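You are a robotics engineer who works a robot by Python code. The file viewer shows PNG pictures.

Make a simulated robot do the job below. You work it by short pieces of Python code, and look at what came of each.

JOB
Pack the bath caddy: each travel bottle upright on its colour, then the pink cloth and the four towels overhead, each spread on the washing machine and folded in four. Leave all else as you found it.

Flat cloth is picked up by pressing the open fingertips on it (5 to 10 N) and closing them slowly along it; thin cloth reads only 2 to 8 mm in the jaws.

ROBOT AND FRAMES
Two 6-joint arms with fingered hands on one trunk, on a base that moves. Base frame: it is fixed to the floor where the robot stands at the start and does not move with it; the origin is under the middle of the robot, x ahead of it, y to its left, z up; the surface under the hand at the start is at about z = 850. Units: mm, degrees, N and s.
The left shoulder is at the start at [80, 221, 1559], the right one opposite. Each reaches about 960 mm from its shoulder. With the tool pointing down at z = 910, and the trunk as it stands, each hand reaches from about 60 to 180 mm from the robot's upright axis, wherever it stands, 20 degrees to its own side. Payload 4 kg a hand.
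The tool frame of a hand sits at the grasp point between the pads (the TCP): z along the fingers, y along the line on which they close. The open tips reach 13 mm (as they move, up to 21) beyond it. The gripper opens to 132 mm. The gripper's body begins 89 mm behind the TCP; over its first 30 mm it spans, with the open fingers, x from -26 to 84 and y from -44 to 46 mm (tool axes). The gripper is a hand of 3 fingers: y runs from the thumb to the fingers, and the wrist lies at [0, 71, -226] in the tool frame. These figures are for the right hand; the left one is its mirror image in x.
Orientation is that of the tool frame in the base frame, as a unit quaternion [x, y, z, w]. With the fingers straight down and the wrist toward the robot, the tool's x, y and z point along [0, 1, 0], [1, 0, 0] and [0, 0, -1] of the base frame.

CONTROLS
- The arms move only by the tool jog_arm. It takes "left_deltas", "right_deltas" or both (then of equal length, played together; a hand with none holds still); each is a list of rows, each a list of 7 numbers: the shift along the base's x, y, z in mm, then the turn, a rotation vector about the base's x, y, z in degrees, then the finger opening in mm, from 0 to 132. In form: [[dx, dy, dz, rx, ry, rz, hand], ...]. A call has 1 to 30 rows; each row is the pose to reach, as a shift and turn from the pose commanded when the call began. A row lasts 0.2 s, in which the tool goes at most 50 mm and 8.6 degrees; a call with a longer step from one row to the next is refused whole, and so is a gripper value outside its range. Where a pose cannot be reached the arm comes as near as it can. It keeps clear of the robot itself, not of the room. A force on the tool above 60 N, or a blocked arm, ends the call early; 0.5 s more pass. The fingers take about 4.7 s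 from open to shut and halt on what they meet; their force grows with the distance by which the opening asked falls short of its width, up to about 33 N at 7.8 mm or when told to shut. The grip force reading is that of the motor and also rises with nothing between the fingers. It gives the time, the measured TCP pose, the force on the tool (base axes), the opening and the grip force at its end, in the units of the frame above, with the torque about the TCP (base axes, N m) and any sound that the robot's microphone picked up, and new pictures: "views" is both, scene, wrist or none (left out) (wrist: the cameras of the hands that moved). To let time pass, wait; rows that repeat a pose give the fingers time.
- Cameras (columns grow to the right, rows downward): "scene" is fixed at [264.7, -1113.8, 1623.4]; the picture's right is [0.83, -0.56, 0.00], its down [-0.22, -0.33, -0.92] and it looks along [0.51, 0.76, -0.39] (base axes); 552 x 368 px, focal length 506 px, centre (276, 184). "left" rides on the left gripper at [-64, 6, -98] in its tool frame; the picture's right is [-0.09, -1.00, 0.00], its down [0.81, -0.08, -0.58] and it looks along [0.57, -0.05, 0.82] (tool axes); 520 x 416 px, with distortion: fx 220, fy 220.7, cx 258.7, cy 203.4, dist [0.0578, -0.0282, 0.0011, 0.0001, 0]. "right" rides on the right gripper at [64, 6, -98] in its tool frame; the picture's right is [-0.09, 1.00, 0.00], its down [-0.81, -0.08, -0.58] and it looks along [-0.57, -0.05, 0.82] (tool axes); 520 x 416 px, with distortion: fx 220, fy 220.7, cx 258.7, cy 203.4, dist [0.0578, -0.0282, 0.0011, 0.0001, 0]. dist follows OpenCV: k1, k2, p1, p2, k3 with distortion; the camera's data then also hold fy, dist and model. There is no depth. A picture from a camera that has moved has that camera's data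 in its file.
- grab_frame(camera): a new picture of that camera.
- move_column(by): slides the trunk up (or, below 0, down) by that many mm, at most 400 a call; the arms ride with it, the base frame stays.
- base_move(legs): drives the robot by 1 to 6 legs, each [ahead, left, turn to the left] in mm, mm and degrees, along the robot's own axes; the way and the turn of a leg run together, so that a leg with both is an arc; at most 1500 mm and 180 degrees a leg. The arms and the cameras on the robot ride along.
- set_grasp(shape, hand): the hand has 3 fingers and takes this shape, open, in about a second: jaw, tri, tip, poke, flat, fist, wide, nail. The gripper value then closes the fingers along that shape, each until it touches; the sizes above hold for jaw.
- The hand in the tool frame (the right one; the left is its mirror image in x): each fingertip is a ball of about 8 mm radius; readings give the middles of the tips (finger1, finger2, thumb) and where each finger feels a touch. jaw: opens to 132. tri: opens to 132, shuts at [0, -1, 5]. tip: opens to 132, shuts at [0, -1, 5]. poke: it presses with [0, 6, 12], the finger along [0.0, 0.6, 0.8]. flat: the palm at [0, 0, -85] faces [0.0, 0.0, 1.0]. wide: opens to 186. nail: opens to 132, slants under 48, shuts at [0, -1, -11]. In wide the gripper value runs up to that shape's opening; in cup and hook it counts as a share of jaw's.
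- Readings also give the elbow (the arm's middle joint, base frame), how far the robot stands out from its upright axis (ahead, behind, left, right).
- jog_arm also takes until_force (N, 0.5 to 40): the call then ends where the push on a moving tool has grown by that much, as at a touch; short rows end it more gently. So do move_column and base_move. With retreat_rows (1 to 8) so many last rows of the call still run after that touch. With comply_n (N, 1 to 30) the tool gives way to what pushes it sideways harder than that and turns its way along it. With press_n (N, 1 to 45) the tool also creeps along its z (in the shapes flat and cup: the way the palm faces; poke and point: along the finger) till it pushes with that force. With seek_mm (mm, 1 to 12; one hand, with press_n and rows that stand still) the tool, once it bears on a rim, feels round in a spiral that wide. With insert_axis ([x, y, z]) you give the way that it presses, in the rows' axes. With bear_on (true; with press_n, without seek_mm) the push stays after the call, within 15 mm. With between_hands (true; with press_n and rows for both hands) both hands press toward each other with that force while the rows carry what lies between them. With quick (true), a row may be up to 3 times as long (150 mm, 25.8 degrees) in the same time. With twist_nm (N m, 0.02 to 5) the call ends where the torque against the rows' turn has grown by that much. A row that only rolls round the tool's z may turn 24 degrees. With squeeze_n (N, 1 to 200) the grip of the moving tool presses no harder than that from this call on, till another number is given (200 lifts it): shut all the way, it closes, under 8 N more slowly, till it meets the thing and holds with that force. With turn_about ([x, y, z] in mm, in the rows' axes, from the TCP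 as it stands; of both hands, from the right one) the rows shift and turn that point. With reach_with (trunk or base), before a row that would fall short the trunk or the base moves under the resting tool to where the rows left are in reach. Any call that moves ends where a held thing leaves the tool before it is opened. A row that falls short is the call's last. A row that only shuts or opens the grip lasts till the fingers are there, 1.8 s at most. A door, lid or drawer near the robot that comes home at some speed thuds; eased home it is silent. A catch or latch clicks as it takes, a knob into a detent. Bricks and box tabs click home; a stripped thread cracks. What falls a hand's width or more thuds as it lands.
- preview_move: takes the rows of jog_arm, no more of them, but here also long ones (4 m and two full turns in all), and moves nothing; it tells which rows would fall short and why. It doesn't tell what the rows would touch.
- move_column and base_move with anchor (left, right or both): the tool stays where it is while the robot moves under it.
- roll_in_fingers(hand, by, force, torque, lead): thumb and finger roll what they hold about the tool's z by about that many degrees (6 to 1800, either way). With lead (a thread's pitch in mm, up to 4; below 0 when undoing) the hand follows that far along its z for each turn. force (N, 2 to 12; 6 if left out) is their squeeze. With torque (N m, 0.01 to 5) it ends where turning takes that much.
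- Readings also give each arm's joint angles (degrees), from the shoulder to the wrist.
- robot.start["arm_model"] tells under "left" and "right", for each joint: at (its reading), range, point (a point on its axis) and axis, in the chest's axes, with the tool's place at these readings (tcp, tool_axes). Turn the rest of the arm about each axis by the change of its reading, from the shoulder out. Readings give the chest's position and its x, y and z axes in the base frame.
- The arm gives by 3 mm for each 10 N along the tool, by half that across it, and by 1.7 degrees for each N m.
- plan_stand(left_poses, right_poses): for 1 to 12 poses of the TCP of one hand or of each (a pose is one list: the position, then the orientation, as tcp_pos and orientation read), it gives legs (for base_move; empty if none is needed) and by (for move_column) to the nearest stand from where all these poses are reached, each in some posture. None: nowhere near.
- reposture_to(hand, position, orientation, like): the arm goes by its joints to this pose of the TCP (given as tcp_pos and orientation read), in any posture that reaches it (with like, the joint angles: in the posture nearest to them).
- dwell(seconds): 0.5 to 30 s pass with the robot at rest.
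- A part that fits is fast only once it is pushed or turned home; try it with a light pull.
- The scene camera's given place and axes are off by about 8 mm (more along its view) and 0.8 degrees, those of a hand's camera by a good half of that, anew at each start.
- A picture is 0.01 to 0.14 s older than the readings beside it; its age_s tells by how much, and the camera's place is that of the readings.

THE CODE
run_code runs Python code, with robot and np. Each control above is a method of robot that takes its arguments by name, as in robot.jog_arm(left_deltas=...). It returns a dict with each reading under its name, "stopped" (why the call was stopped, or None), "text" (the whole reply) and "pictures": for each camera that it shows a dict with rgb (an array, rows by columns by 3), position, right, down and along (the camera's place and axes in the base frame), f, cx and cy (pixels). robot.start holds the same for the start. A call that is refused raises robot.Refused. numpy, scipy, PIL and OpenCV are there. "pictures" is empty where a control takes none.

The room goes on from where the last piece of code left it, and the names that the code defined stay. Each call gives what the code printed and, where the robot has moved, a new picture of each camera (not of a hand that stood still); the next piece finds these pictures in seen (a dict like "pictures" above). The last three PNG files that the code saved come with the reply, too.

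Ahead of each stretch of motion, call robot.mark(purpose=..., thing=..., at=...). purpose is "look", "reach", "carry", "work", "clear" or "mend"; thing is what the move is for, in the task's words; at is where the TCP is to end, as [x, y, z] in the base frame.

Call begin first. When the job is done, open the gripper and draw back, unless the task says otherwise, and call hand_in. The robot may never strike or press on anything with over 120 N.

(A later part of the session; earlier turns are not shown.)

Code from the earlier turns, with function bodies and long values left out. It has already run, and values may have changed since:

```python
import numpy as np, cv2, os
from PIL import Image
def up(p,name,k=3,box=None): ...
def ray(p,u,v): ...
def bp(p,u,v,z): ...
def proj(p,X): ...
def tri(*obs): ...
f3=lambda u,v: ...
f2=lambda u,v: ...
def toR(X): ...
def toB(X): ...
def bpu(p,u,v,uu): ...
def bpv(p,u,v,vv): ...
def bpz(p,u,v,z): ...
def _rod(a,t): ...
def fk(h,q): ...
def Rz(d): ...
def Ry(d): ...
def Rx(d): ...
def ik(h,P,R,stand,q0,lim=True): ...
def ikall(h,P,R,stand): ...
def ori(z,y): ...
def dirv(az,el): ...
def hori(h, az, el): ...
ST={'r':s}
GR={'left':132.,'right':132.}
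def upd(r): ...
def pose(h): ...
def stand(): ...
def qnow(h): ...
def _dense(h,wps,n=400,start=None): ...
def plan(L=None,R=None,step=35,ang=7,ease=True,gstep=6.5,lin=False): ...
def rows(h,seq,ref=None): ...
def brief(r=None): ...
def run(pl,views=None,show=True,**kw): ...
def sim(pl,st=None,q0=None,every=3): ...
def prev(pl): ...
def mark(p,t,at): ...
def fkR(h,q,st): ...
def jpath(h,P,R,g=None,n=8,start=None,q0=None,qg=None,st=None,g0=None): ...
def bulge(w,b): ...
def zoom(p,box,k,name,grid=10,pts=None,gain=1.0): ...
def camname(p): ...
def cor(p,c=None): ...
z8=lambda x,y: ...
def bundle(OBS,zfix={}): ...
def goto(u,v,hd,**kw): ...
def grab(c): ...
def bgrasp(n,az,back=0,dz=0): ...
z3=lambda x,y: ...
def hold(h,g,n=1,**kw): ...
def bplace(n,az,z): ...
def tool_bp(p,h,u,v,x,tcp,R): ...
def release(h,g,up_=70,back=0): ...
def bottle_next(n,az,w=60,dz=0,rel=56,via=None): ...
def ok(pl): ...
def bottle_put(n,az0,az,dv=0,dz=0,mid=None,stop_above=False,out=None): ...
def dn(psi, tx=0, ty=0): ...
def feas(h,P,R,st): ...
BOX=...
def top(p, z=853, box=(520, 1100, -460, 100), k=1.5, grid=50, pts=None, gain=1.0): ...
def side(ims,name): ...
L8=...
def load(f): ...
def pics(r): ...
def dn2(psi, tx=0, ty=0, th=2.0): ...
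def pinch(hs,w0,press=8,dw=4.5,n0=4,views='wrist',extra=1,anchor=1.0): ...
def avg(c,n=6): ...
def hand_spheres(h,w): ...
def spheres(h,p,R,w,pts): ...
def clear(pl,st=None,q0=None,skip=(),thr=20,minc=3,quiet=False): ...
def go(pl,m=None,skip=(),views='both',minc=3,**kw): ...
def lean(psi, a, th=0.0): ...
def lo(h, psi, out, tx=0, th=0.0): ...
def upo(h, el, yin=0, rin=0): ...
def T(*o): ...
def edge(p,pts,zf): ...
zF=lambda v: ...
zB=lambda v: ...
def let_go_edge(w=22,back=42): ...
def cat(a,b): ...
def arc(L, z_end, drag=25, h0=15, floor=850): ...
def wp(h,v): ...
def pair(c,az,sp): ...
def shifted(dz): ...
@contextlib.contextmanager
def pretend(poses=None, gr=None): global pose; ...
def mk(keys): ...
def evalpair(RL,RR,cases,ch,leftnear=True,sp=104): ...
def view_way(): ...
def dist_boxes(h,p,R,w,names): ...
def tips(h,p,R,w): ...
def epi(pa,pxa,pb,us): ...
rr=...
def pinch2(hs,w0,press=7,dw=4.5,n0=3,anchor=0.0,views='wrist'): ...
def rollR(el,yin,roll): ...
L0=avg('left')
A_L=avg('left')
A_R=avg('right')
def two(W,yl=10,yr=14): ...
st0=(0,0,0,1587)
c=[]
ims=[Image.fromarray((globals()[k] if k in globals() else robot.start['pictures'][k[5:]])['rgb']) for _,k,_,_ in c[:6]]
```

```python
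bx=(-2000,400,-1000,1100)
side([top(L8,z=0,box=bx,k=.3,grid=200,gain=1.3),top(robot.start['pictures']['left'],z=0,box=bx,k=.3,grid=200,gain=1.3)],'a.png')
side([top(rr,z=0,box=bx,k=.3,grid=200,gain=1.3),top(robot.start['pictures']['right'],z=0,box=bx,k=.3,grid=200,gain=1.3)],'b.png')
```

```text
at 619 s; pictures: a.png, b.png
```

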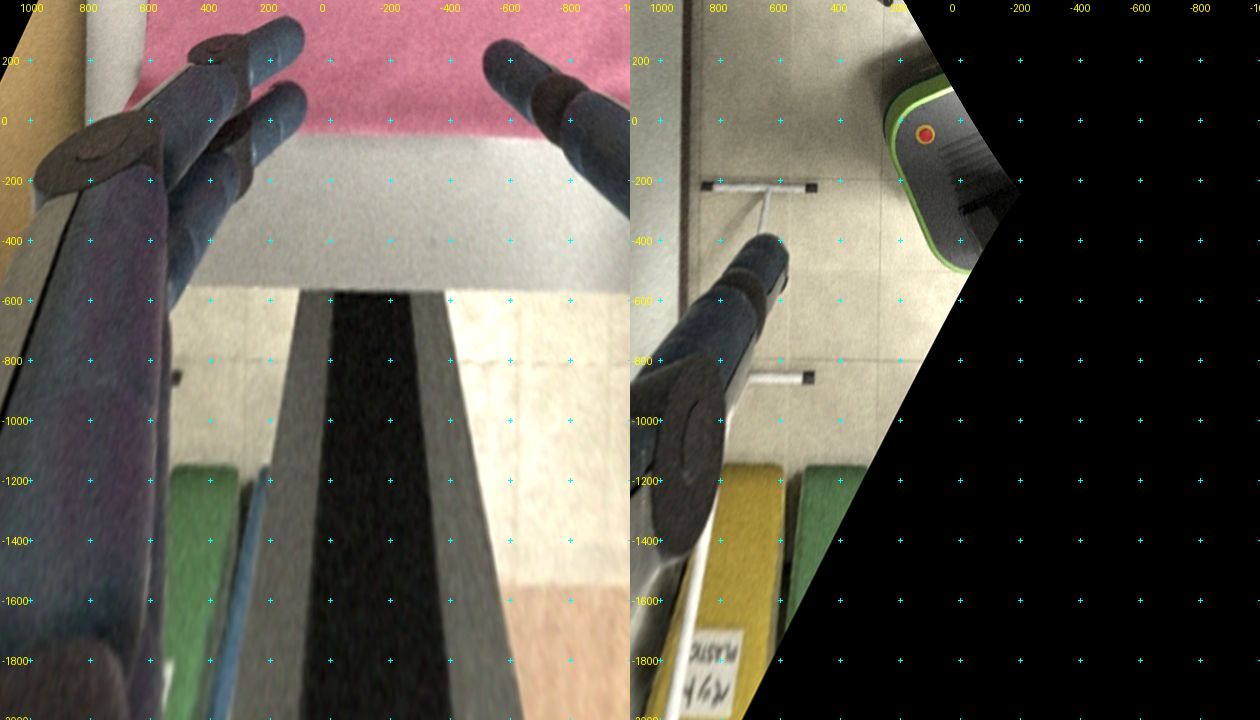

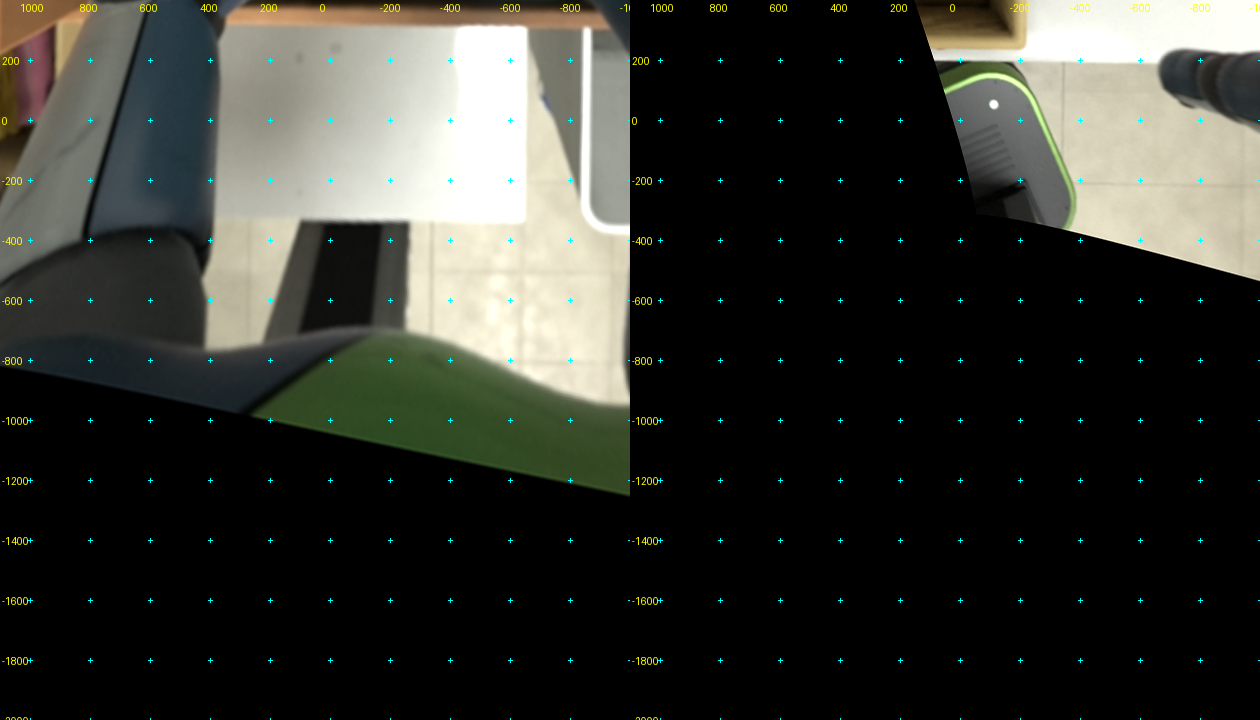

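```python
W=[(785,446,1280,43,271,10,14),(755,435,1400,38,270,10,16),(748,415,1540,38,270,10,18),(748,390,1670,42,270,10,20)]
Lw,Rw=two(W);pl=plan(L=Lw,R=Rw,step=36)
P=go(pl,('carry','brown towel',(748,390,1670)),skip=('taupe',),minc=15)
```

```text
left 14 rows ikerr 0.0 qmin [ 30.   5. 107.  37. -94. -65.] qmax [ 36.  55. 137.  69. -44.  -2.] maxdq 8.0
right 14 rows ikerr 0.0 qmin [-44.  12.  99. -60. -92. -14.] qmax [-37.  57. 129. -21. -35.  44.] maxdq 9.0
arm-arm 137 row 1
{} GOOD
t 623.0 stopped None stand [ 174.   183.3   -0.2 1411. ]
  left [ 748.2  525.6 1669.9] z [0.73, -0.17, 0.66] y [-0.67, -0.0, 0.75] w 0.0 gf 33.0 F [ 0.7 -1.4 -3.8] q [ 30.  56. 133.  38. -95.  -2.]
  right [ 748.   254.8 1669.2] z [0.69, 0.34, 0.63] y [-0.67, -0.01, 0.74] w 0.0 gf 33.0 F [0.6 5.8 1. ] q [-37.  57. 126. -22. -92. -14.]
   | left joints allow a turn about the tool's z of: [150.0, -190.0]
   | right joints allow a turn about the tool's z of: [180.0, -150.0]
at 623 s; pictures: scene, right, left
```

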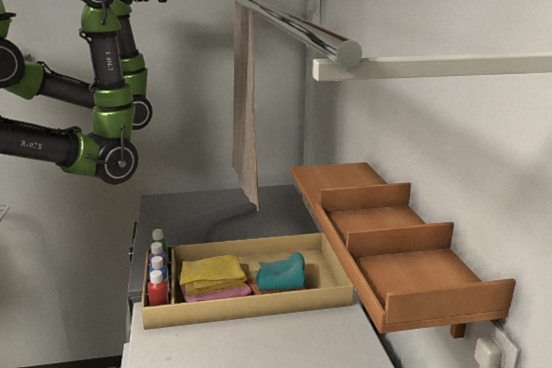

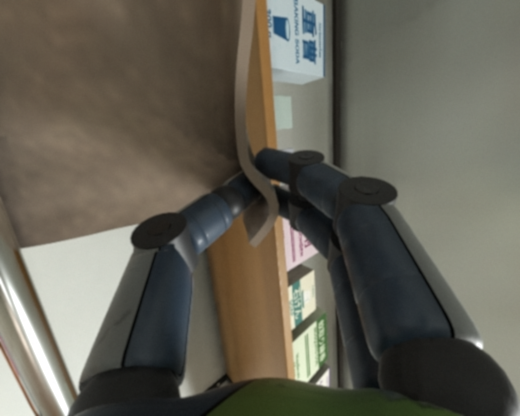

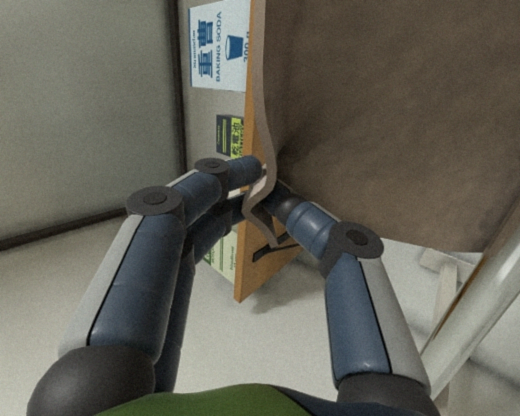

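```python
mark('carry','brown towel',(284,57,1670))
r=goto(-290,-150,0)
s=avg('scene',3);l=avg('left',2);r_=avg('right',2)
side([Image.fromarray(l['rgb']),Image.fromarray(r_['rgb'])],'b.png')
```

```text
t 627.1 stopped None stand [-290.8 -148.3   -0.2 1411. ]
  left [ 280.5  191.6 1670.8] z [0.73, -0.18, 0.66] y [-0.67, -0.0, 0.74] w 0.0 gf 32.7 F [ 0.3 -1.9 -3.3] q [ 30.  56. 133.  38. -95.  -2.]
  right [ 279.5  -79.2 1670.2] z [0.7, 0.34, 0.63] y [-0.67, -0.0, 0.74] w 0.0 gf 32.5 F [0.2 5.3 1.2] q [-37.  57. 126. -22. -92. -14.]
at 628 s; pictures: scene, right, left, b.png
```

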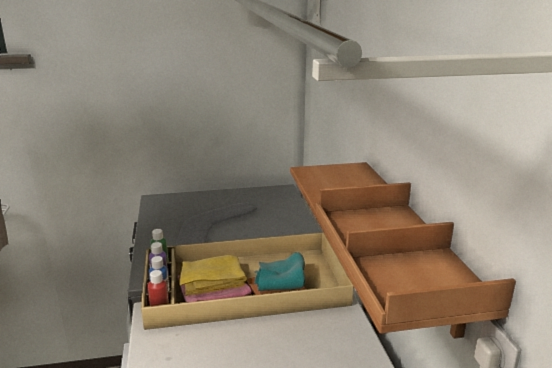

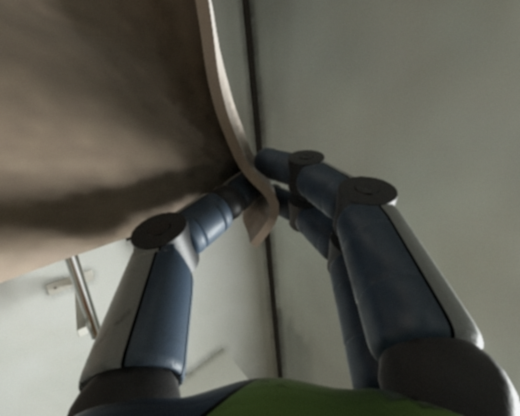

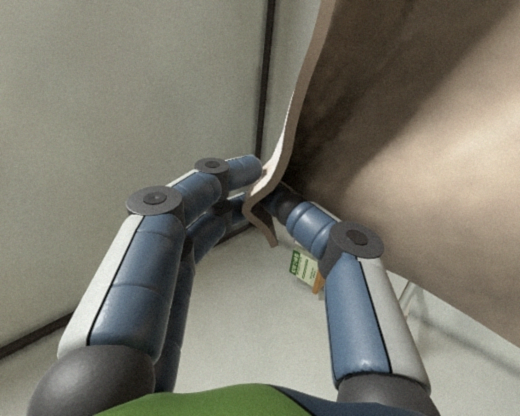

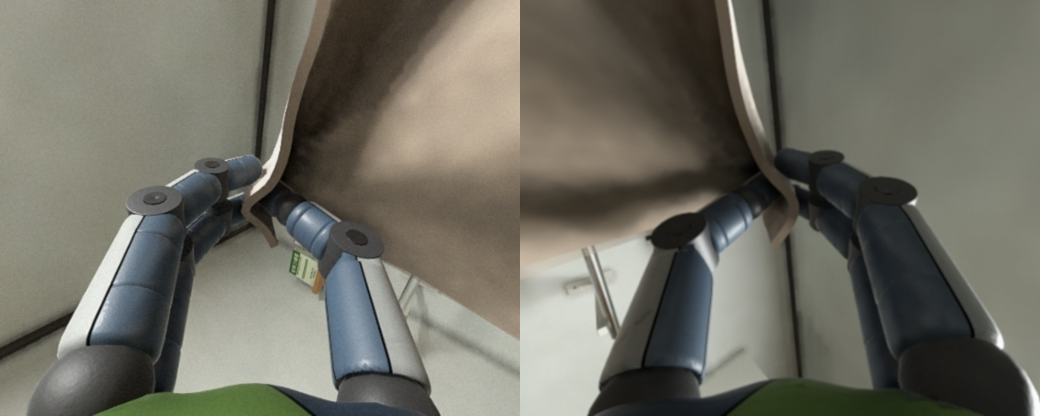

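```python
BOX.pop('taupe',None)
vc=-170
def chk(h,p,R,w,st,q0):
    q,e,pts=ik(h,np.array(p,float),R,st,np.array(q0,float));C,r=spheres(h,np.array(p,float),R,w,pts);o={}
    for n,(a,b) in BOX.items():
        d=np.linalg.norm(np.maximum(np.maximum(np.array(a)-C,C-np.array(b)),0),axis=1)-r
        if d.min()<25: o[n]=round(float(d.min()))
    return q,e,o
for ch in (1150,1200,1260,1320):
    for el,z in ((-30,885),(-40,878),(-48,874)):
        for u in (1040,1060,1080):
            q,e,o=chk('right',(u,vc-135,z),upo('right',el,6),0,(178,vc,0,ch),[0,40,60,0,-20,0])
            print(ch,el,u,q.round(),round(e,1),o)
```

```text
1150 -30 1040 [ -6.  48.  69.   3. -98.   2.] 0.0 {'wm': 8}
1150 -30 1060 [ -6.  52.  62.   3. -94.   2.] 0.0 {'wm': 8}
1150 -30 1080 [ -5.  56.  54.   3. -90.   1.] 0.0 {'wm': 8, 'brR': 23}
1150 -40 1040 [  -5.   55.   59.    4. -104.    2.] 0.0 {'wm': 11, 'shelf': 23, 'lip': 23, 'brR': 20}
1150 -40 1060 [  -5.   60.   50.    4. -100.    2.] 0.0 {'wm': 11, 'shelf': 18, 'lip': 18, 'brR': 2}
1150 -40 1080 [ -5.  65.  38.   4. -94.   1.] 0.0 {'wm': 11, 'shelf': 18, 'lip': 18, 'brR': -13}
1150 -48 1040 [  -5.   63.   46.    5. -106.    3.] 0.0 {'wm': 7, 'shelf': 6, 'lip': 6, 'brR': -11}
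1150 -48 1060 [  -5.   69.   32.    4. -100.    2.] 0.0 {'wm': 7, 'shelf': 6, 'lip': 9, 'brR': -27}
1150 -48 1080 [ -5.  79.  12.   4. -88.   1.] 7.3 {'wm': 7, 'shelf': 6, 'lip': 11, 'brR': -32}
1200 -30 1040 [ -6.  45.  66.   3. -92.   2.] 0.0 {'wm': 8}
1200 -30 1060 [ -6.  49.  59.   3. -88.   1.] 0.0 {'wm': 8}
1200 -30 1080 [ -5.  54.  50.   3. -84.   1.] 0.0 {'wm': 8, 'brR': 23}
1200 -40 1040 [ -5.  53.  55.   4. -98.   2.] 0.0 {'wm': 11, 'shelf': 23, 'lip': 23, 'brR': 20}
1200 -40 1060 [ -5.  57.  46.   4. -93.   2.] 0.0 {'wm': 11, 'shelf': 18, 'lip': 18, 'brR': 2}
1200 -40 1080 [ -5.  64.  33.   4. -87.   1.] 0.0 {'wm': 11, 'shelf': 18, 'lip': 18, 'brR': -13}
1200 -48 1040 [  -5.   60.   42.    4. -100.    2.] 0.0 {'wm': 7, 'shelf': 6, 'lip': 6, 'brR': -11}
1200 -48 1060 [ -5.  69.  25.   4. -92.   1.] 0.0 {'wm': 7, 'shelf': 6, 'lip': 9, 'brR': -27}
1200 -48 1080 [ -5.  75.  12.   4. -84.   1.] 12.4 {'wm': 7, 'shelf': 6, 'lip': 10, 'brR': -32}
1260 -30 1040 [ -6.  43.  60.   3. -84.   1.] 0.0 {'wm': 8}
1260 -30 1060 [ -6.  47.  52.   3. -80.   1.] 0.0 {'wm': 8}
1260 -30 1080 [ -5.  53.  42.   3. -75.   0.] 0.0 {'wm': 8, 'brR': 23}
1260 -40 1040 [ -5.  51.  49.   4. -90.   1.] 0.0 {'wm': 11, 'shelf': 23, 'lip': 23, 'brR': 20}
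1260 -40 1060 [ -5.  57.  38.   4. -84.   1.] 0.0 {'wm': 11, 'shelf': 18, 'lip': 18, 'brR': 2}
1260 -40 1080 [ -5.  69.  12.   4. -71.  -0.] 1.1 {'wm': 11, 'shelf': 18, 'lip': 18, 'brR': -13}
1260 -48 1040 [ -5.  60.  33.   4. -91.   1.] 0.0 {'wm': 7, 'shelf': 6, 'lip': 6, 'brR': -11}
1260 -48 1060 [ -5.  70.  12.   4. -80.   0.] 5.9 {'wm': 7, 'shelf': 6, 'lip': 9, 'brR': -27}
1260 -48 1080 [ -5.  70.  12.   4. -78.   0.] 22.5 {'wm': 7, 'shelf': 6, 'lip': 9, 'brR': -32}
1320 -30 1040 [ -6.  43.  52.   3. -74.   1.] 0.0 {'wm': 8}
1320 -30 1060 [ -6.  48.  42.   3. -70.   0.] 0.0 {'wm': 8}
1320 -30 1080 [ -5.  56.  26.   3. -62.  -0.] 0.0 {'wm': 8, 'brR': 23}
1320 -40 1040 [ -5.  51.  38.   4. -79.   1.] 0.0 {'wm': 11, 'shelf': 23, 'lip': 23, 'brR': 20}
1320 -40 1060 [ -5.  64.  12.   4. -66.  -0.] 0.1 {'wm': 11, 'shelf': 18, 'lip': 18, 'brR': 2}
1320 -40 1080 [ -5.  64.  12.   4. -65.  -0.] 17.0 {'wm': 11, 'shelf': 18, 'lip': 18, 'brR': -13}
1320 -48 1040 [ -5.  65.  12.   5. -75.   0.] 3.9 {'wm': 7, 'shelf': 6, 'lip': 6, 'brR': -11}
1320 -48 1060 [ -5.  65.  12.   5. -74.   0.] 20.4 {'wm': 7, 'shelf': 6, 'lip': 7, 'brR': -27}
1320 -48 1080 [ -5.  66.  12.   5. -72.   0.] 37.0 {'wm': 7, 'shelf': 5, 'lip': 5, 'brR': -32}
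at 628 s; pictures: none, as the robot has not moved
```

```python
st=stand();vc=-150
u0=st[0]
W=[(u0+590,20,1600,36,270,16,22),(u0+590,-90,1480,24,270,22,24),(u0+590,vc,1411,14,270,24,24)]
Lw,Rw=two(W);pl=plan(L=Lw,R=Rw,step=36)
print(clear(pl),ok(pl))
st2=(178,vc,0,1260)
p0={h:(np.array([178+590,vc+sg*135,1260.]),upo(h,14,24)) for h,sg in (('left',1),('right',-1))}
W2=[(825,vc,1200,2,270,18,18),(878,vc,1120,-12,270,12,12),(935,vc,1030,-24,270,8,8),(995,vc,945,-32,270,6,6),(1048,vc,882,-36,270,6,6)]
with pretend(p0):
    Lw2,Rw2=two(W2);pl2=plan(L=Lw2,R=Rw2,step=26)
print(clear(pl2,st=st2,q0={'left':[0,20,130,0,-60,0],'right':[0,20,130,0,-60,0]}))
print([round(float(np.hypot(p[0]-540,p[2]-850))) for p,R,g in pl2['left']])
```

```text
left 11 rows ikerr 0.0 qmin [   1.   27.  133.   20. -110.  -11.] qmax [ 29.  54. 145.  39. -95.  -3.] maxdq 4.0
right 11 rows ikerr 0.0 qmin [ -35.   27.  127.  -19. -109.  -13.] qmax [  1.  55. 144.  21. -93. -10.] maxdq 5.0
arm-arm 153 row 0
{} GOOD
True True
left 20 rows ikerr 0.0 qmin [  -6.   27.   51.    3. -113.   -9.] qmax [  0.  49. 143.  19. -86.   2.] maxdq 9.0
right 20 rows ikerr 0.0 qmin [  -6.   27.   51.    3. -113.   -9.] qmax [  0.  49. 143.  19. -86.   2.] maxdq 9.0
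arm-arm 112 row 16
{('left', 'bottles'): (-11, 'row', 14, 'sph', 22), ('left', 'wm'): (12, 'row', 19, 'sph', 12), ('right', 'wm'): (12, 'row', 19, 'sph', 12)} NOT CLEAR
False
[466, 461, 455, 450, 444, 439, 435, 432, 430, 430, 431, 434, 439, 446, 454, 464, 475, 488, 502, 509]
at 632 s; pictures: scene
```

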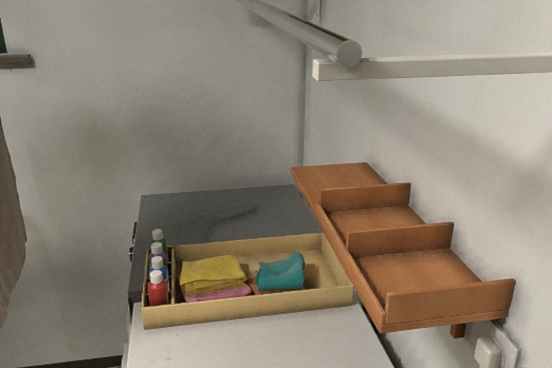

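```python
for bv,ch in ((-200,1290),(-230,1290),(-230,1270),(-260,1260)):
    st2=(178,bv,0,ch)
    p0={h:(np.array([178+590,vc+sg*135,1250.]),upo(h,12,y)) for h,sg,y in (('left',1,18),('right',-1,28))}
    W2=[(830,vc,1195,2,270,12,22),(882,vc,1120,-10,270,6,17),(938,vc,1035,-21,270,2,13),(998,vc,948,-30,270,0,11),(1050,vc,882,-36,270,0,10)]
    with pretend(p0):
        Lw2,Rw2=two(W2);pl2=plan(L=Lw2,R=Rw2,step=26)
    print(bv,ch);clear(pl2,st=st2,q0={'left':[0,20,130,0,-60,0],'right':[0,20,130,0,-60,0]},thr=60)
```

```text
-200 1290
left 19 rows ikerr 0.0 qmin [  -4.   21.   47.   -1. -106.   -9.] qmax [  6.  49. 143.  18. -82.   3.] maxdq 11.0
right 19 rows ikerr 0.0 qmin [ -10.   22.   42.    5. -105.  -11.] qmax [ -6.  51. 141.  16. -79.   2.] maxdq 12.0
arm-arm 109 row 18
{('left', 'shelf'): (27, 'row', 17, 'sph', 18), ('left', 'bottles'): (27, 'row', 14, 'sph', 22), ('left', 'lip'): (28, 'row', 17, 'sph', 18), ('left', 'div1'): (46, 'row', 17, 'sph', 18), ('left', 'cadR'): (39, 'row', 18, 'sph', 14), ('left', 'cadF'): (58, 'row', 12, 'sph', 21), ('left', 'wm'): (12, 'row', 18, 'sph', 12), ('left', 'cadB'): (45, 'row', 18, 'sph', 6), ('left', 'orange'): (48, 'row', 18, 'sph', 14), ('right', 'shelf'): (27, 'row', 17, 'sph', 18), ('right', 'lip'): (27, 'row', 17, 'sph', 18), ('right', 'brR'): (24, 'row', 18, 'sph', 18), ('right', 'wm'): (12, 'row', 18, 'sph', 12)} GOOD
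-230 1290
left 19 rows ikerr 0.0 qmin [  -1.   21.   48.   -0. -106.  -11.] qmax [ 11.  49. 143.  23. -82.   1.] maxdq 11.0
right 19 rows ikerr 0.0 qmin [ -13.   23.   39.    4. -104.   -9.] qmax [-11.  53. 140.  11. -77.   4.] maxdq 12.0
arm-arm 109 row 18
{('left', 'shelf'): (27, 'row', 17, 'sph', 18), ('left', 'lip'): (28, 'row', 17, 'sph', 18), ('left', 'div1'): (46, 'row', 17, 'sph', 18), ('left', 'bottles'): (38, 'row', 14, 'sph', 22), ('left', 'cadR'): (39, 'row', 18, 'sph', 14), ('left', 'wm'): (12, 'row', 18, 'sph', 12), ('left', 'cadB'): (45, 'row', 18, 'sph', 6), ('left', 'orange'): (48, 'row', 18, 'sph', 14), ('right', 'shelf'): (27, 'row', 17, 'sph', 18), ('right', 'lip'): (27, 'row', 17, 'sph', 18), ('right', 'brR'): (24, 'row', 18, 'sph', 18), ('right', 'wm'): (12, 'row', 18, 'sph', 12)} GOOD
-230 1270
left 19 rows ikerr 0.0 qmin [  -1.   25.   51.   -0. -109.   -9.] qmax [ 11.  49. 143.  24. -86.   1.] maxdq 10.0
right 19 rows ikerr 0.0 qmin [ -13.   26.   43.    4. -107.   -8.] qmax [-11.  53. 140.  11. -81.   4.] maxdq 11.0
arm-arm 109 row 18
{('left', 'bottles'): (31, 'row', 13, 'sph', 22), ('left', 'shelf'): (27, 'row', 17, 'sph', 18), ('left', 'lip'): (28, 'row', 17, 'sph', 18), ('left', 'div1'): (46, 'row', 17, 'sph', 18), ('left', 'cadR'): (39, 'row', 18, 'sph', 14), ('left', 'cadF'): (52, 'row', 13, 'sph', 21), ('left', 'wm'): (12, 'row', 18, 'sph', 12), ('left', 'cadB'): (45, 'row', 18, 'sph', 6), ('left', 'orange'): (48, 'row', 18, 'sph', 14), ('right', 'shelf'): (27, 'row', 17, 'sph', 18), ('right', 'lip'): (27, 'row', 17, 'sph', 18), ('right', 'brR'): (24, 'row', 18, 'sph', 18), ('right', 'wm'): (12, 'row', 18, 'sph', 12)} GOOD
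-260 1260
left 19 rows ikerr 0.0 qmin [   2.   27.   52.    1. -111.  -10.] qmax [ 17.  49. 141.  29. -87.  -2.] maxdq 10.0
right 19 rows ikerr 0.0 qmin [ -17.   28.   41.    2. -108.   -7.] qmax [-13.  55. 139.   6. -80.   7.] maxdq 12.0
arm-arm 109 row 18
{('left', 'cadR'): (39, 'row', 18, 'sph', 14), ('left', 'cadF'): (56, 'row', 13, 'sph', 21), ('left', 'bottles'): (41, 'row', 13, 'sph', 22), ('left', 'wm'): (12, 'row', 18, 'sph', 12), ('left', 'shelf'): (27, 'row', 17, 'sph', 18), ('left', 'lip'): (28, 'row', 17, 'sph', 18), ('left', 'div1'): (46, 'row', 17, 'sph', 18), ('left', 'cadB'): (45, 'row', 18, 'sph', 6), ('left', 'orange'): (48, 'row', 18, 'sph', 14), ('right', 'shelf'): (27, 'row', 17, 'sph', 18), ('right', 'lip'): (27, 'row', 17, 'sph', 18), ('right', 'brR'): (24, 'row', 18, 'sph', 18), ('right', 'wm'): (12, 'row', 18, 'sph', 12)} GOOD
at 632 s; pictures: none, as the robot has not moved
```

```python
st=stand();u0=st[0];v1=st[1]+70
W=[(u0+582,25,1590,35,270,13,23),(u0+590,-40,1470,22,270,17,27),(u0+590,v1,1371,12,270,18,28)]
Lw,Rw=two(W);pl=plan(L=Lw,R=Rw,step=36)
P=go(pl,('carry','brown towel',(768,-150,1250)),views=None)
if P is not None and not ST['r']['stopped']:
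    r=upd(robot.move_column(by=1290-stand()[3]));brief(r)
    if not r['stopped']:
        r=goto(176,-220,0)
        s=avg('scene',3);zoom(s,(0,60,400,368),3,'a.png',grid=20,gain=1.15)
```

```text
left 11 rows ikerr 0.0 qmin [  11.   20.  134.   24. -106.  -11.] qmax [ 29.  53. 145.  38. -96.  -3.] maxdq 4.0
right 11 rows ikerr 0.0 qmin [ -36.   22.  127.  -20. -105.  -14.] qmax [-10.  55. 142.  13. -93. -10.] maxdq 4.0
arm-arm 152 row 0
{} GOOD
t 637.7 stopped None stand [-290.8 -148.3   -0.2 1411. ]
  left [ 300.2   56.4 1370.3] z [0.93, -0.31, 0.2] y [-0.21, -0.0, 0.98] w 0.0 gf 32.9 F [-0.1 -0.8 -3.4] q [  11.   21.  145.   24. -105.  -11.]
  right [ 300.  -213.5 1370.3] z [0.86, 0.47, 0.18] y [-0.21, 0.01, 0.98] w 0.0 gf 33.1 F [1.  4.4 1.5] q [ -10.   22.  142.   13. -105.  -11.]
   | left joints allow a turn about the tool's z of: [30.0, -200.0]
   | right joints allow a turn about the tool's z of: [190.0, -150.0]
t 640.0 stopped None stand [-290.8 -148.3   -0.2 1290.3]
  left [ 300.2   56.5 1250.8] z [0.93, -0.31, 0.2] y [-0.21, -0.0, 0.98] w 0.0 gf 33.3 F [-0.5 -1.2 -3.8] q [  11.   21.  145.   24. -105.  -11.]
  right [ 299.8 -212.9 1250.7] z [0.86, 0.47, 0.18] y [-0.21, 0.0, 0.98] w 0.0 gf 33.2 F [1.  4.7 1. ] q [ -10.   23.  142.   13. -105.  -10.]
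t 643.4 stopped None stand [ 167.2 -221.2   -0.4 1290.2]
  left [ 758.5  -17.3 1250.5] z [0.93, -0.31, 0.2] y [-0.21, -0.0, 0.98] w 0.0 gf 33.1 F [-0.  -0.7 -3.4] q [  11.   21.  145.   24. -105.  -11.]
  right [ 757.3 -287.  1250.8] z [0.87, 0.47, 0.18] y [-0.21, 0.01, 0.98] w 0.0 gf 33.3 F [0.5 4.5 1. ] q [ -10.   23.  142.   13. -105.  -10.]
at 644 s; pictures: scene, right, left, a.png
```

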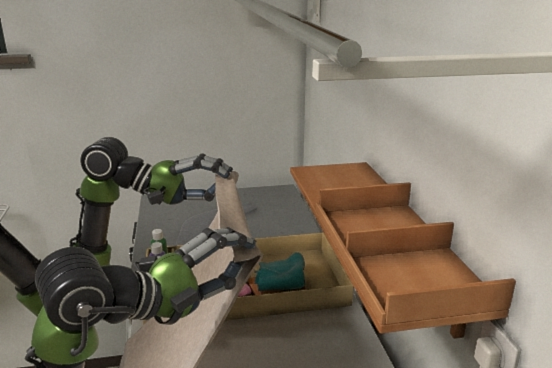

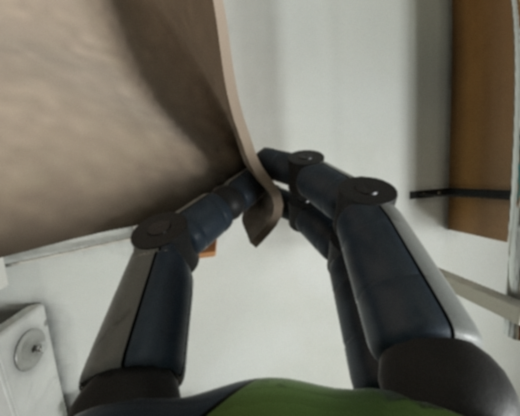

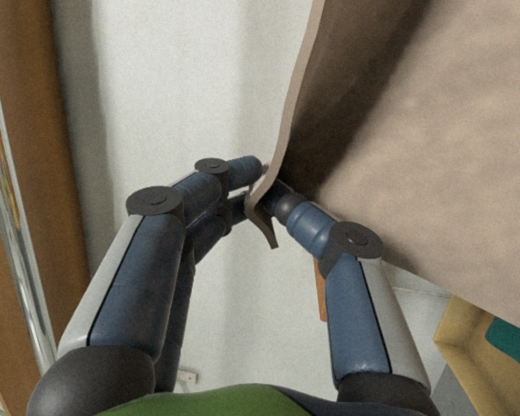

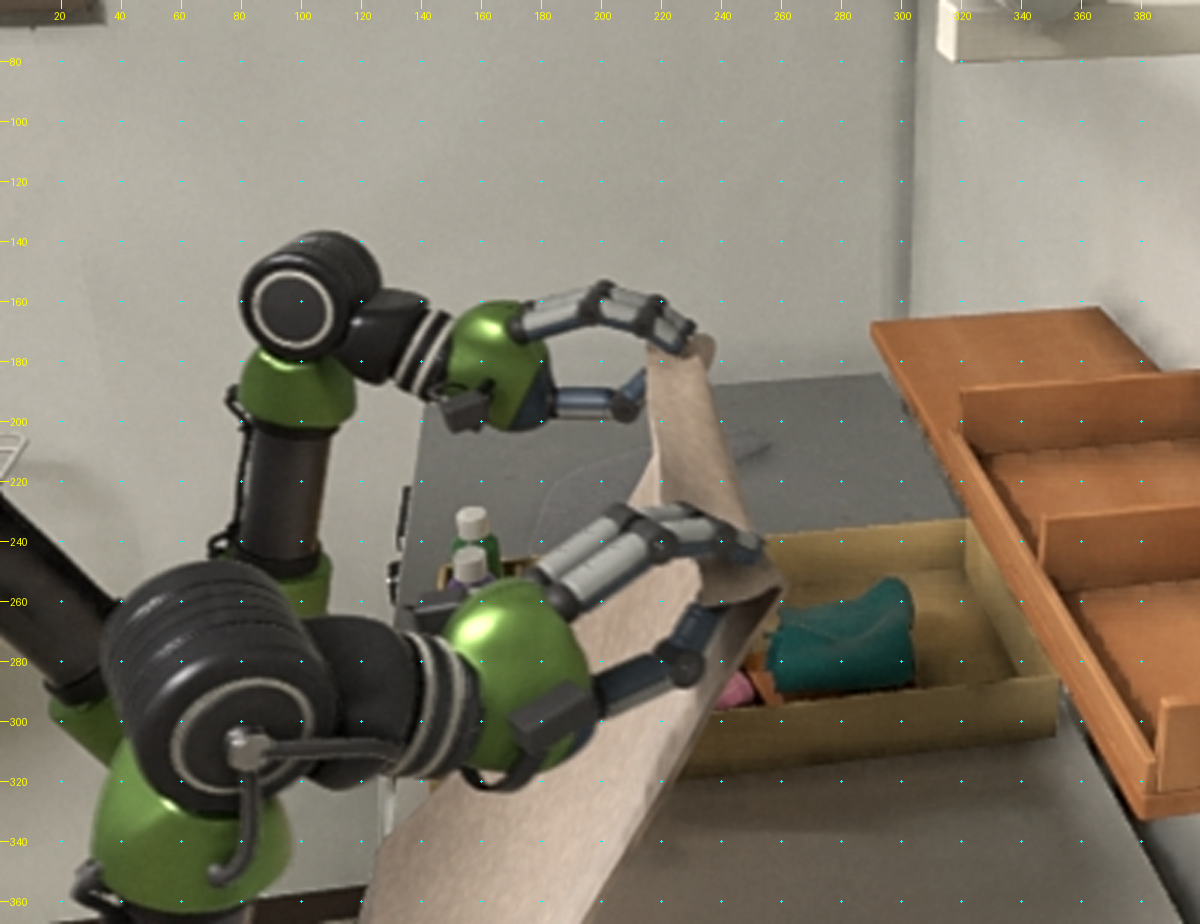

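```python
vc=-152
W2=[(828,vc,1203,2,270,12,22),(884,vc,1128,-10,270,6,17),(940,vc,1040,-21,270,2,13),(998,vc,950,-30,270,0,11),(1048,vc,882,-36,270,0,10)]
Lw2,Rw2=two(W2);pl=plan(L=Lw2,R=Rw2,step=26)
P=go(pl,('work','brown towel',(1048,vc,882)),minc=8)
if P:
    s=avg('scene',3);zoom(s,(100,180,420,368),3.5,'a.png',grid=20,gain=1.25)
    l=avg('left',2);r_=avg('right',2)
    side([Image.fromarray(l['rgb']).resize((780,624)),Image.fromarray(r_['rgb']).resize((780,624))],'b.png')
```

```text
left 20 rows ikerr 0.0 qmin [  -1.   21.   44.   -1. -106.  -11.] qmax [ 10.  51. 143.  22. -80.   1.] maxdq 11.0
right 20 rows ikerr 0.0 qmin [ -12.   23.   33.    4. -104.  -10.] qmax [-10.  56. 140.  12. -74.   3.] maxdq 13.0
arm-arm 109 row 19
{('left', 'wm'): (12, 'row', 19, 'sph', 12), ('right', 'wm'): (12, 'row', 19, 'sph', 12)} GOOD
t 648.7 stopped None stand [ 167.3 -221.1   -0.4 1290.3]
  left [1049.7  -17.4  880.9] z [0.81, -0.0, -0.59] y [0.59, 0.0, 0.81] w 0.0 gf 33.3 F [-1.2 -0.1 -3.1] q [ -1.  50.  46.  -0. -81.   1.]
  right [1050.2 -287.1  880.5] z [0.8, 0.17, -0.58] y [0.59, -0.0, 0.81] w 0.0 gf 32.6 F [0.3 2.9 0.2] q [-10.  56.  35.   5. -75.   2.]
   | left joints allow a turn about the tool's z of: [170.0, -170.0]
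   | right joints allow a turn about the tool's z of: [160.0, -170.0]
at 650 s; pictures: scene, right, left, a.png, b.png
```

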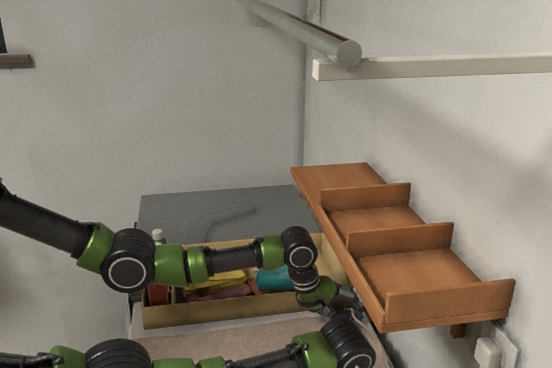

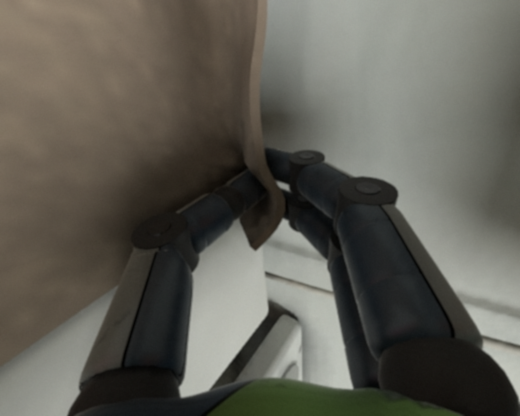

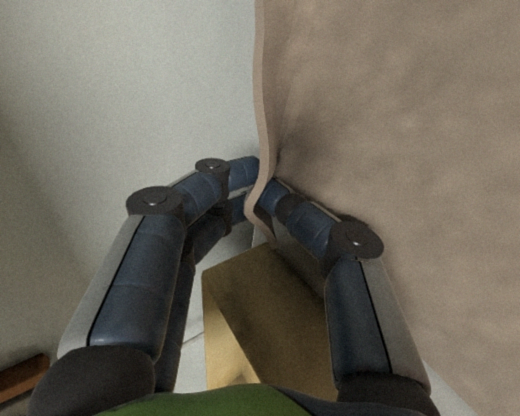

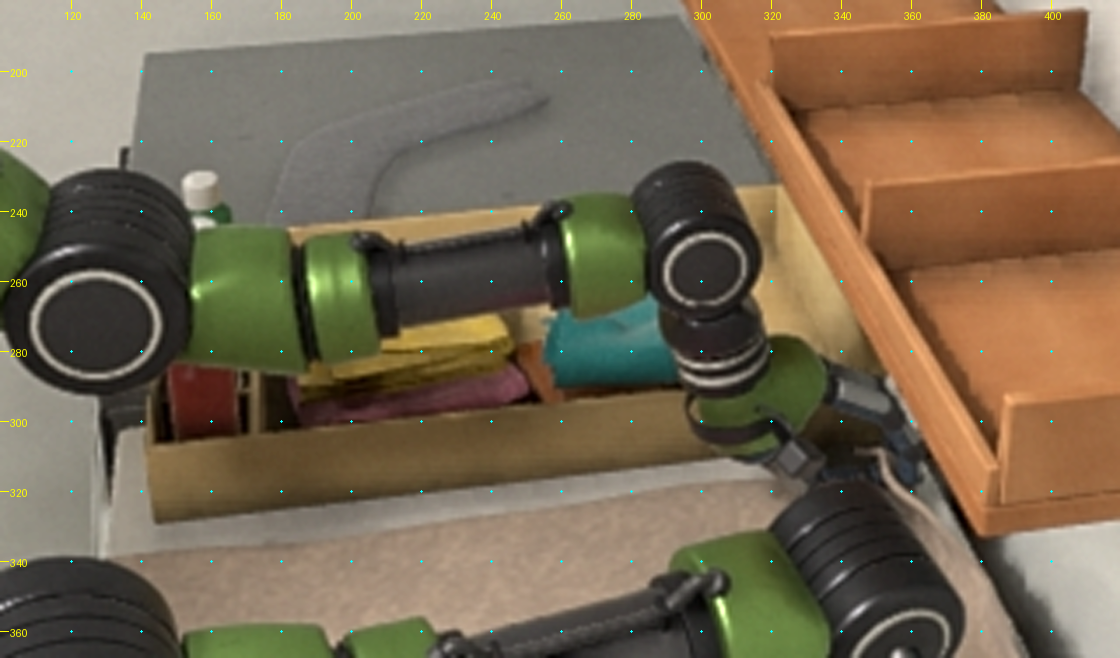

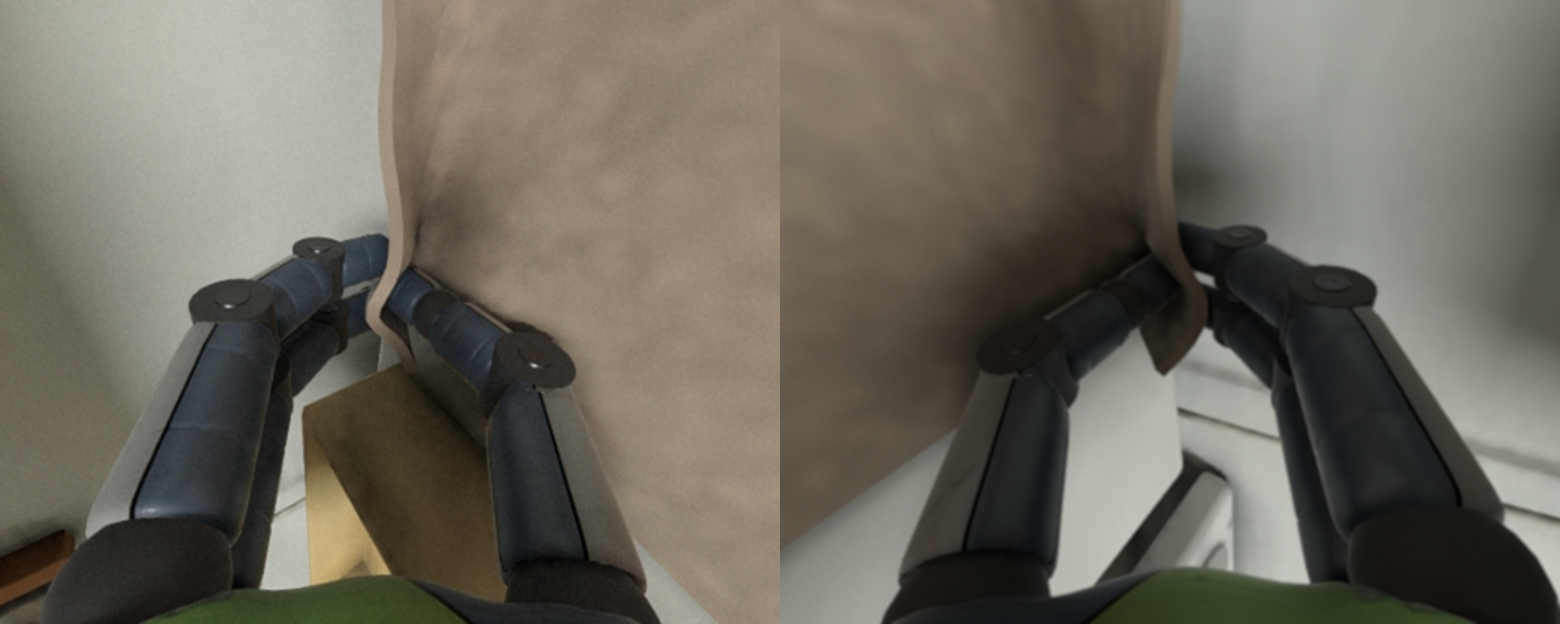

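```python
pL,RL=pose('left');pR,RR=pose('right');GR['left']=GR['right']=3
Lw=[(pL+RL[:,1]*11,RL,24),([1072,pL[1],912],upo('left',-27,0),38),([1070,pL[1],932],upo('left',-20,0),44)]
Rw=[(pR+RR[:,1]*11,RR,24),([1072,pR[1],912],upo('right',-27,10),38),([1070,pR[1],932],upo('right',-20,10),44)]
pl=plan(L=Lw,R=Rw,step=14,gstep=6)
P=go(pl,('clear','brown towel',(1070,vc,932)),minc=8)
if P:
    s=avg('scene',3);zoom(s,(280,260,420,368),7,'a.png',grid=10,gain=1.25)
    l=avg('left',2);r_=avg('right',2)
    side([Image.fromarray(l['rgb']).resize((780,624)),Image.fromarray(r_['rgb']).resize((780,624))],'b.png')
```

```text
left 9 rows ikerr 0.0 qmin [ -1.  44.  41.  -1. -80.   1.] qmax [ -1.  53.  56.  -0. -71.   2.] maxdq 6.0
right 9 rows ikerr 0.0 qmin [-11.  48.  27.   3. -73.   1.] qmax [-10.  60.  48.   6. -67.   2.] maxdq 7.0
arm-arm 109 row 0
{('left', 'wm'): (11, 'row', 1, 'sph', 10), ('right', 'wm'): (10, 'row', 0, 'sph', 12), ('right', 'brR'): (16, 'row', 3, 'sph', 18)} GOOD
t 653.6 stopped None stand [ 167.3 -221.1   -0.4 1290.3]
  left [1069.6  -17.5  931.8] z [0.94, -0.0, -0.35] y [0.35, 0.0, 0.94] w 43.5 gf 0.0 F [-0.8 -0.2 -3.7] q [ -1.  44.  58.  -1. -72.   1.]
  right [1069.3 -287.2  932.1] z [0.92, 0.17, -0.34] y [0.34, 0.0, 0.94] w 43.3 gf 0.1 F [0.5 3.3 1.3] q [-11.  48.  51.   2. -68.   1.]
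   | left joints allow a turn about the tool's z of: [170.0, -170.0]
   | right joints allow a turn about the tool's z of: [160.0, -170.0]
at 654 s; pictures: scene, right, left, a.png, b.png
```

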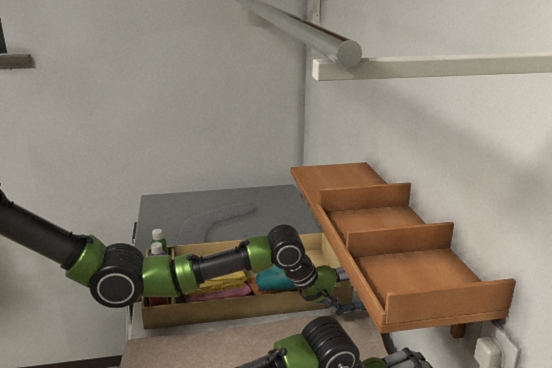

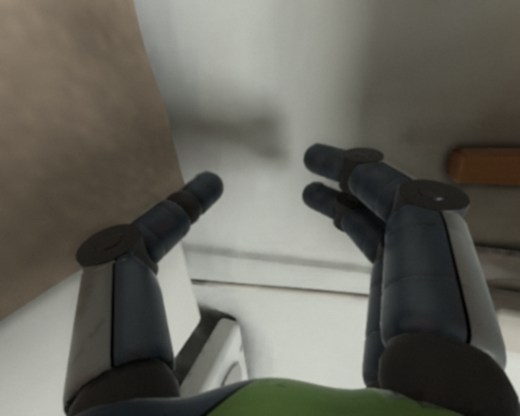

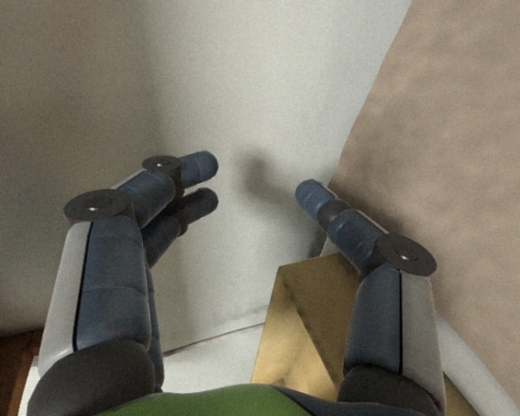

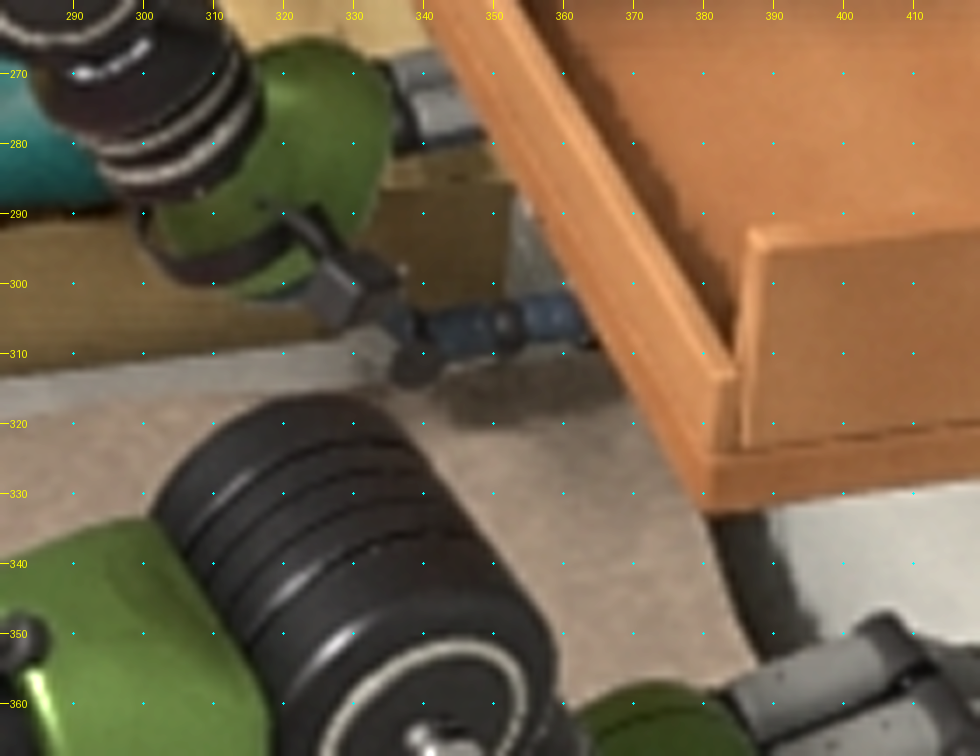

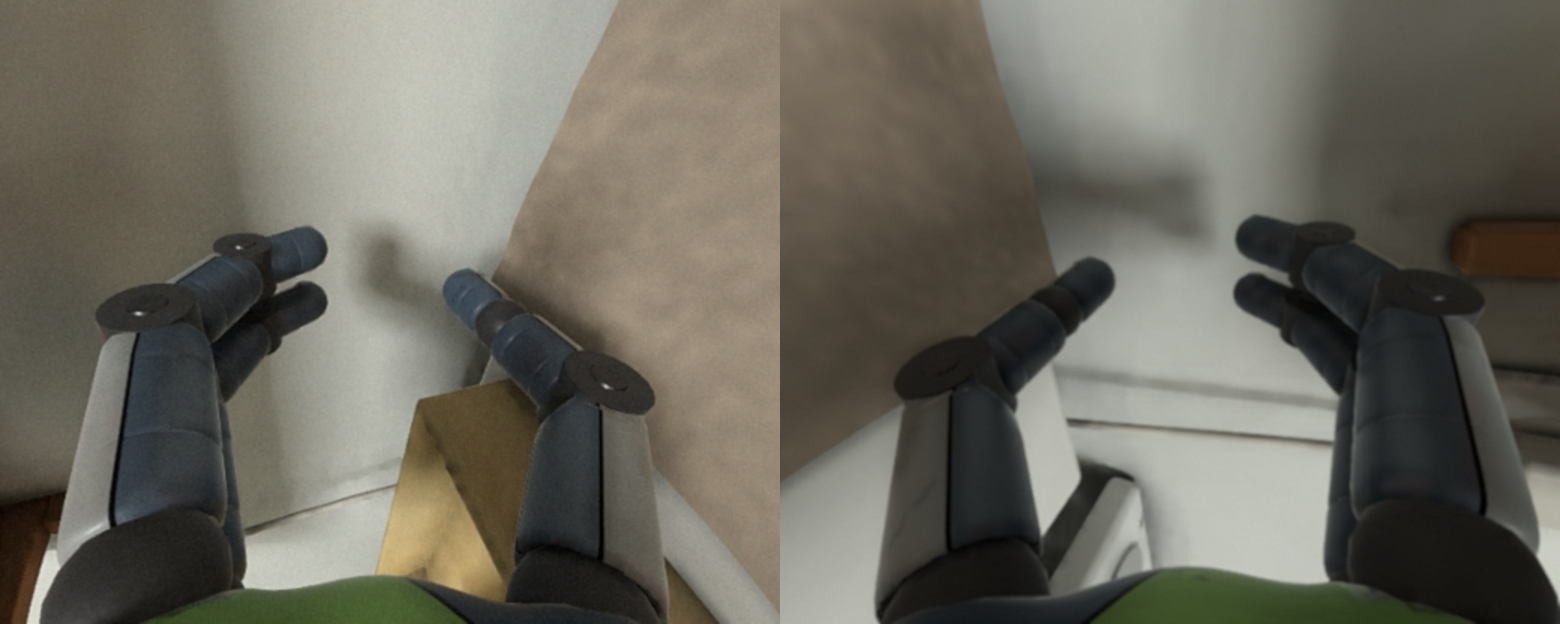

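```python
B_L,B_R,B_S=avg('left',4),avg('right',4),avg('scene',5)
bx=(900,1160,-380,80)
side([top(B_L,box=bx,k=1.7,z=854,gain=1.3),top(B_R,box=bx,k=1.7,z=854,gain=1.6)],'a.png')
side([top(B_S,box=(480,1160,-380,120),k=1.4,z=854,gain=1.2)],'b.png')
for px in [(411,3),(380,70),(350,135),(331,180)]: print('L far edge',bpz(cor(B_L),*px,854))
for px in [(134,3),(152,85),(180,175)]: print('R far edge',bpz(cor(B_R),*px,854))
for px in [(78,271),(3,317)]: print('R side edge',bpz(cor(B_R),*px,854))
for px in [(440,317),(517,400)]: print('L side edge',bpz(cor(B_L),*px,854))
```

```text
L far edge [1086.6 -108.8  854. ]
L far edge [1090.8  -80.   854. ]
L far edge [1096.1  -40.6  854. ]
L far edge [1099.6   -2.4  854. ]
R far edge [1093.7 -190.6  854. ]
R far edge [1091.1 -231.2  854. ]
R far edge [1095.3 -291.9  854. ]
R side edge [1011.9 -313.8  854. ]
R side edge [ 983.7 -312.4  854. ]
L side edge [995.3  19.5 854. ]
L side edge [958.3  20.6 854. ]
at 654 s; pictures: a.png, b.png
```

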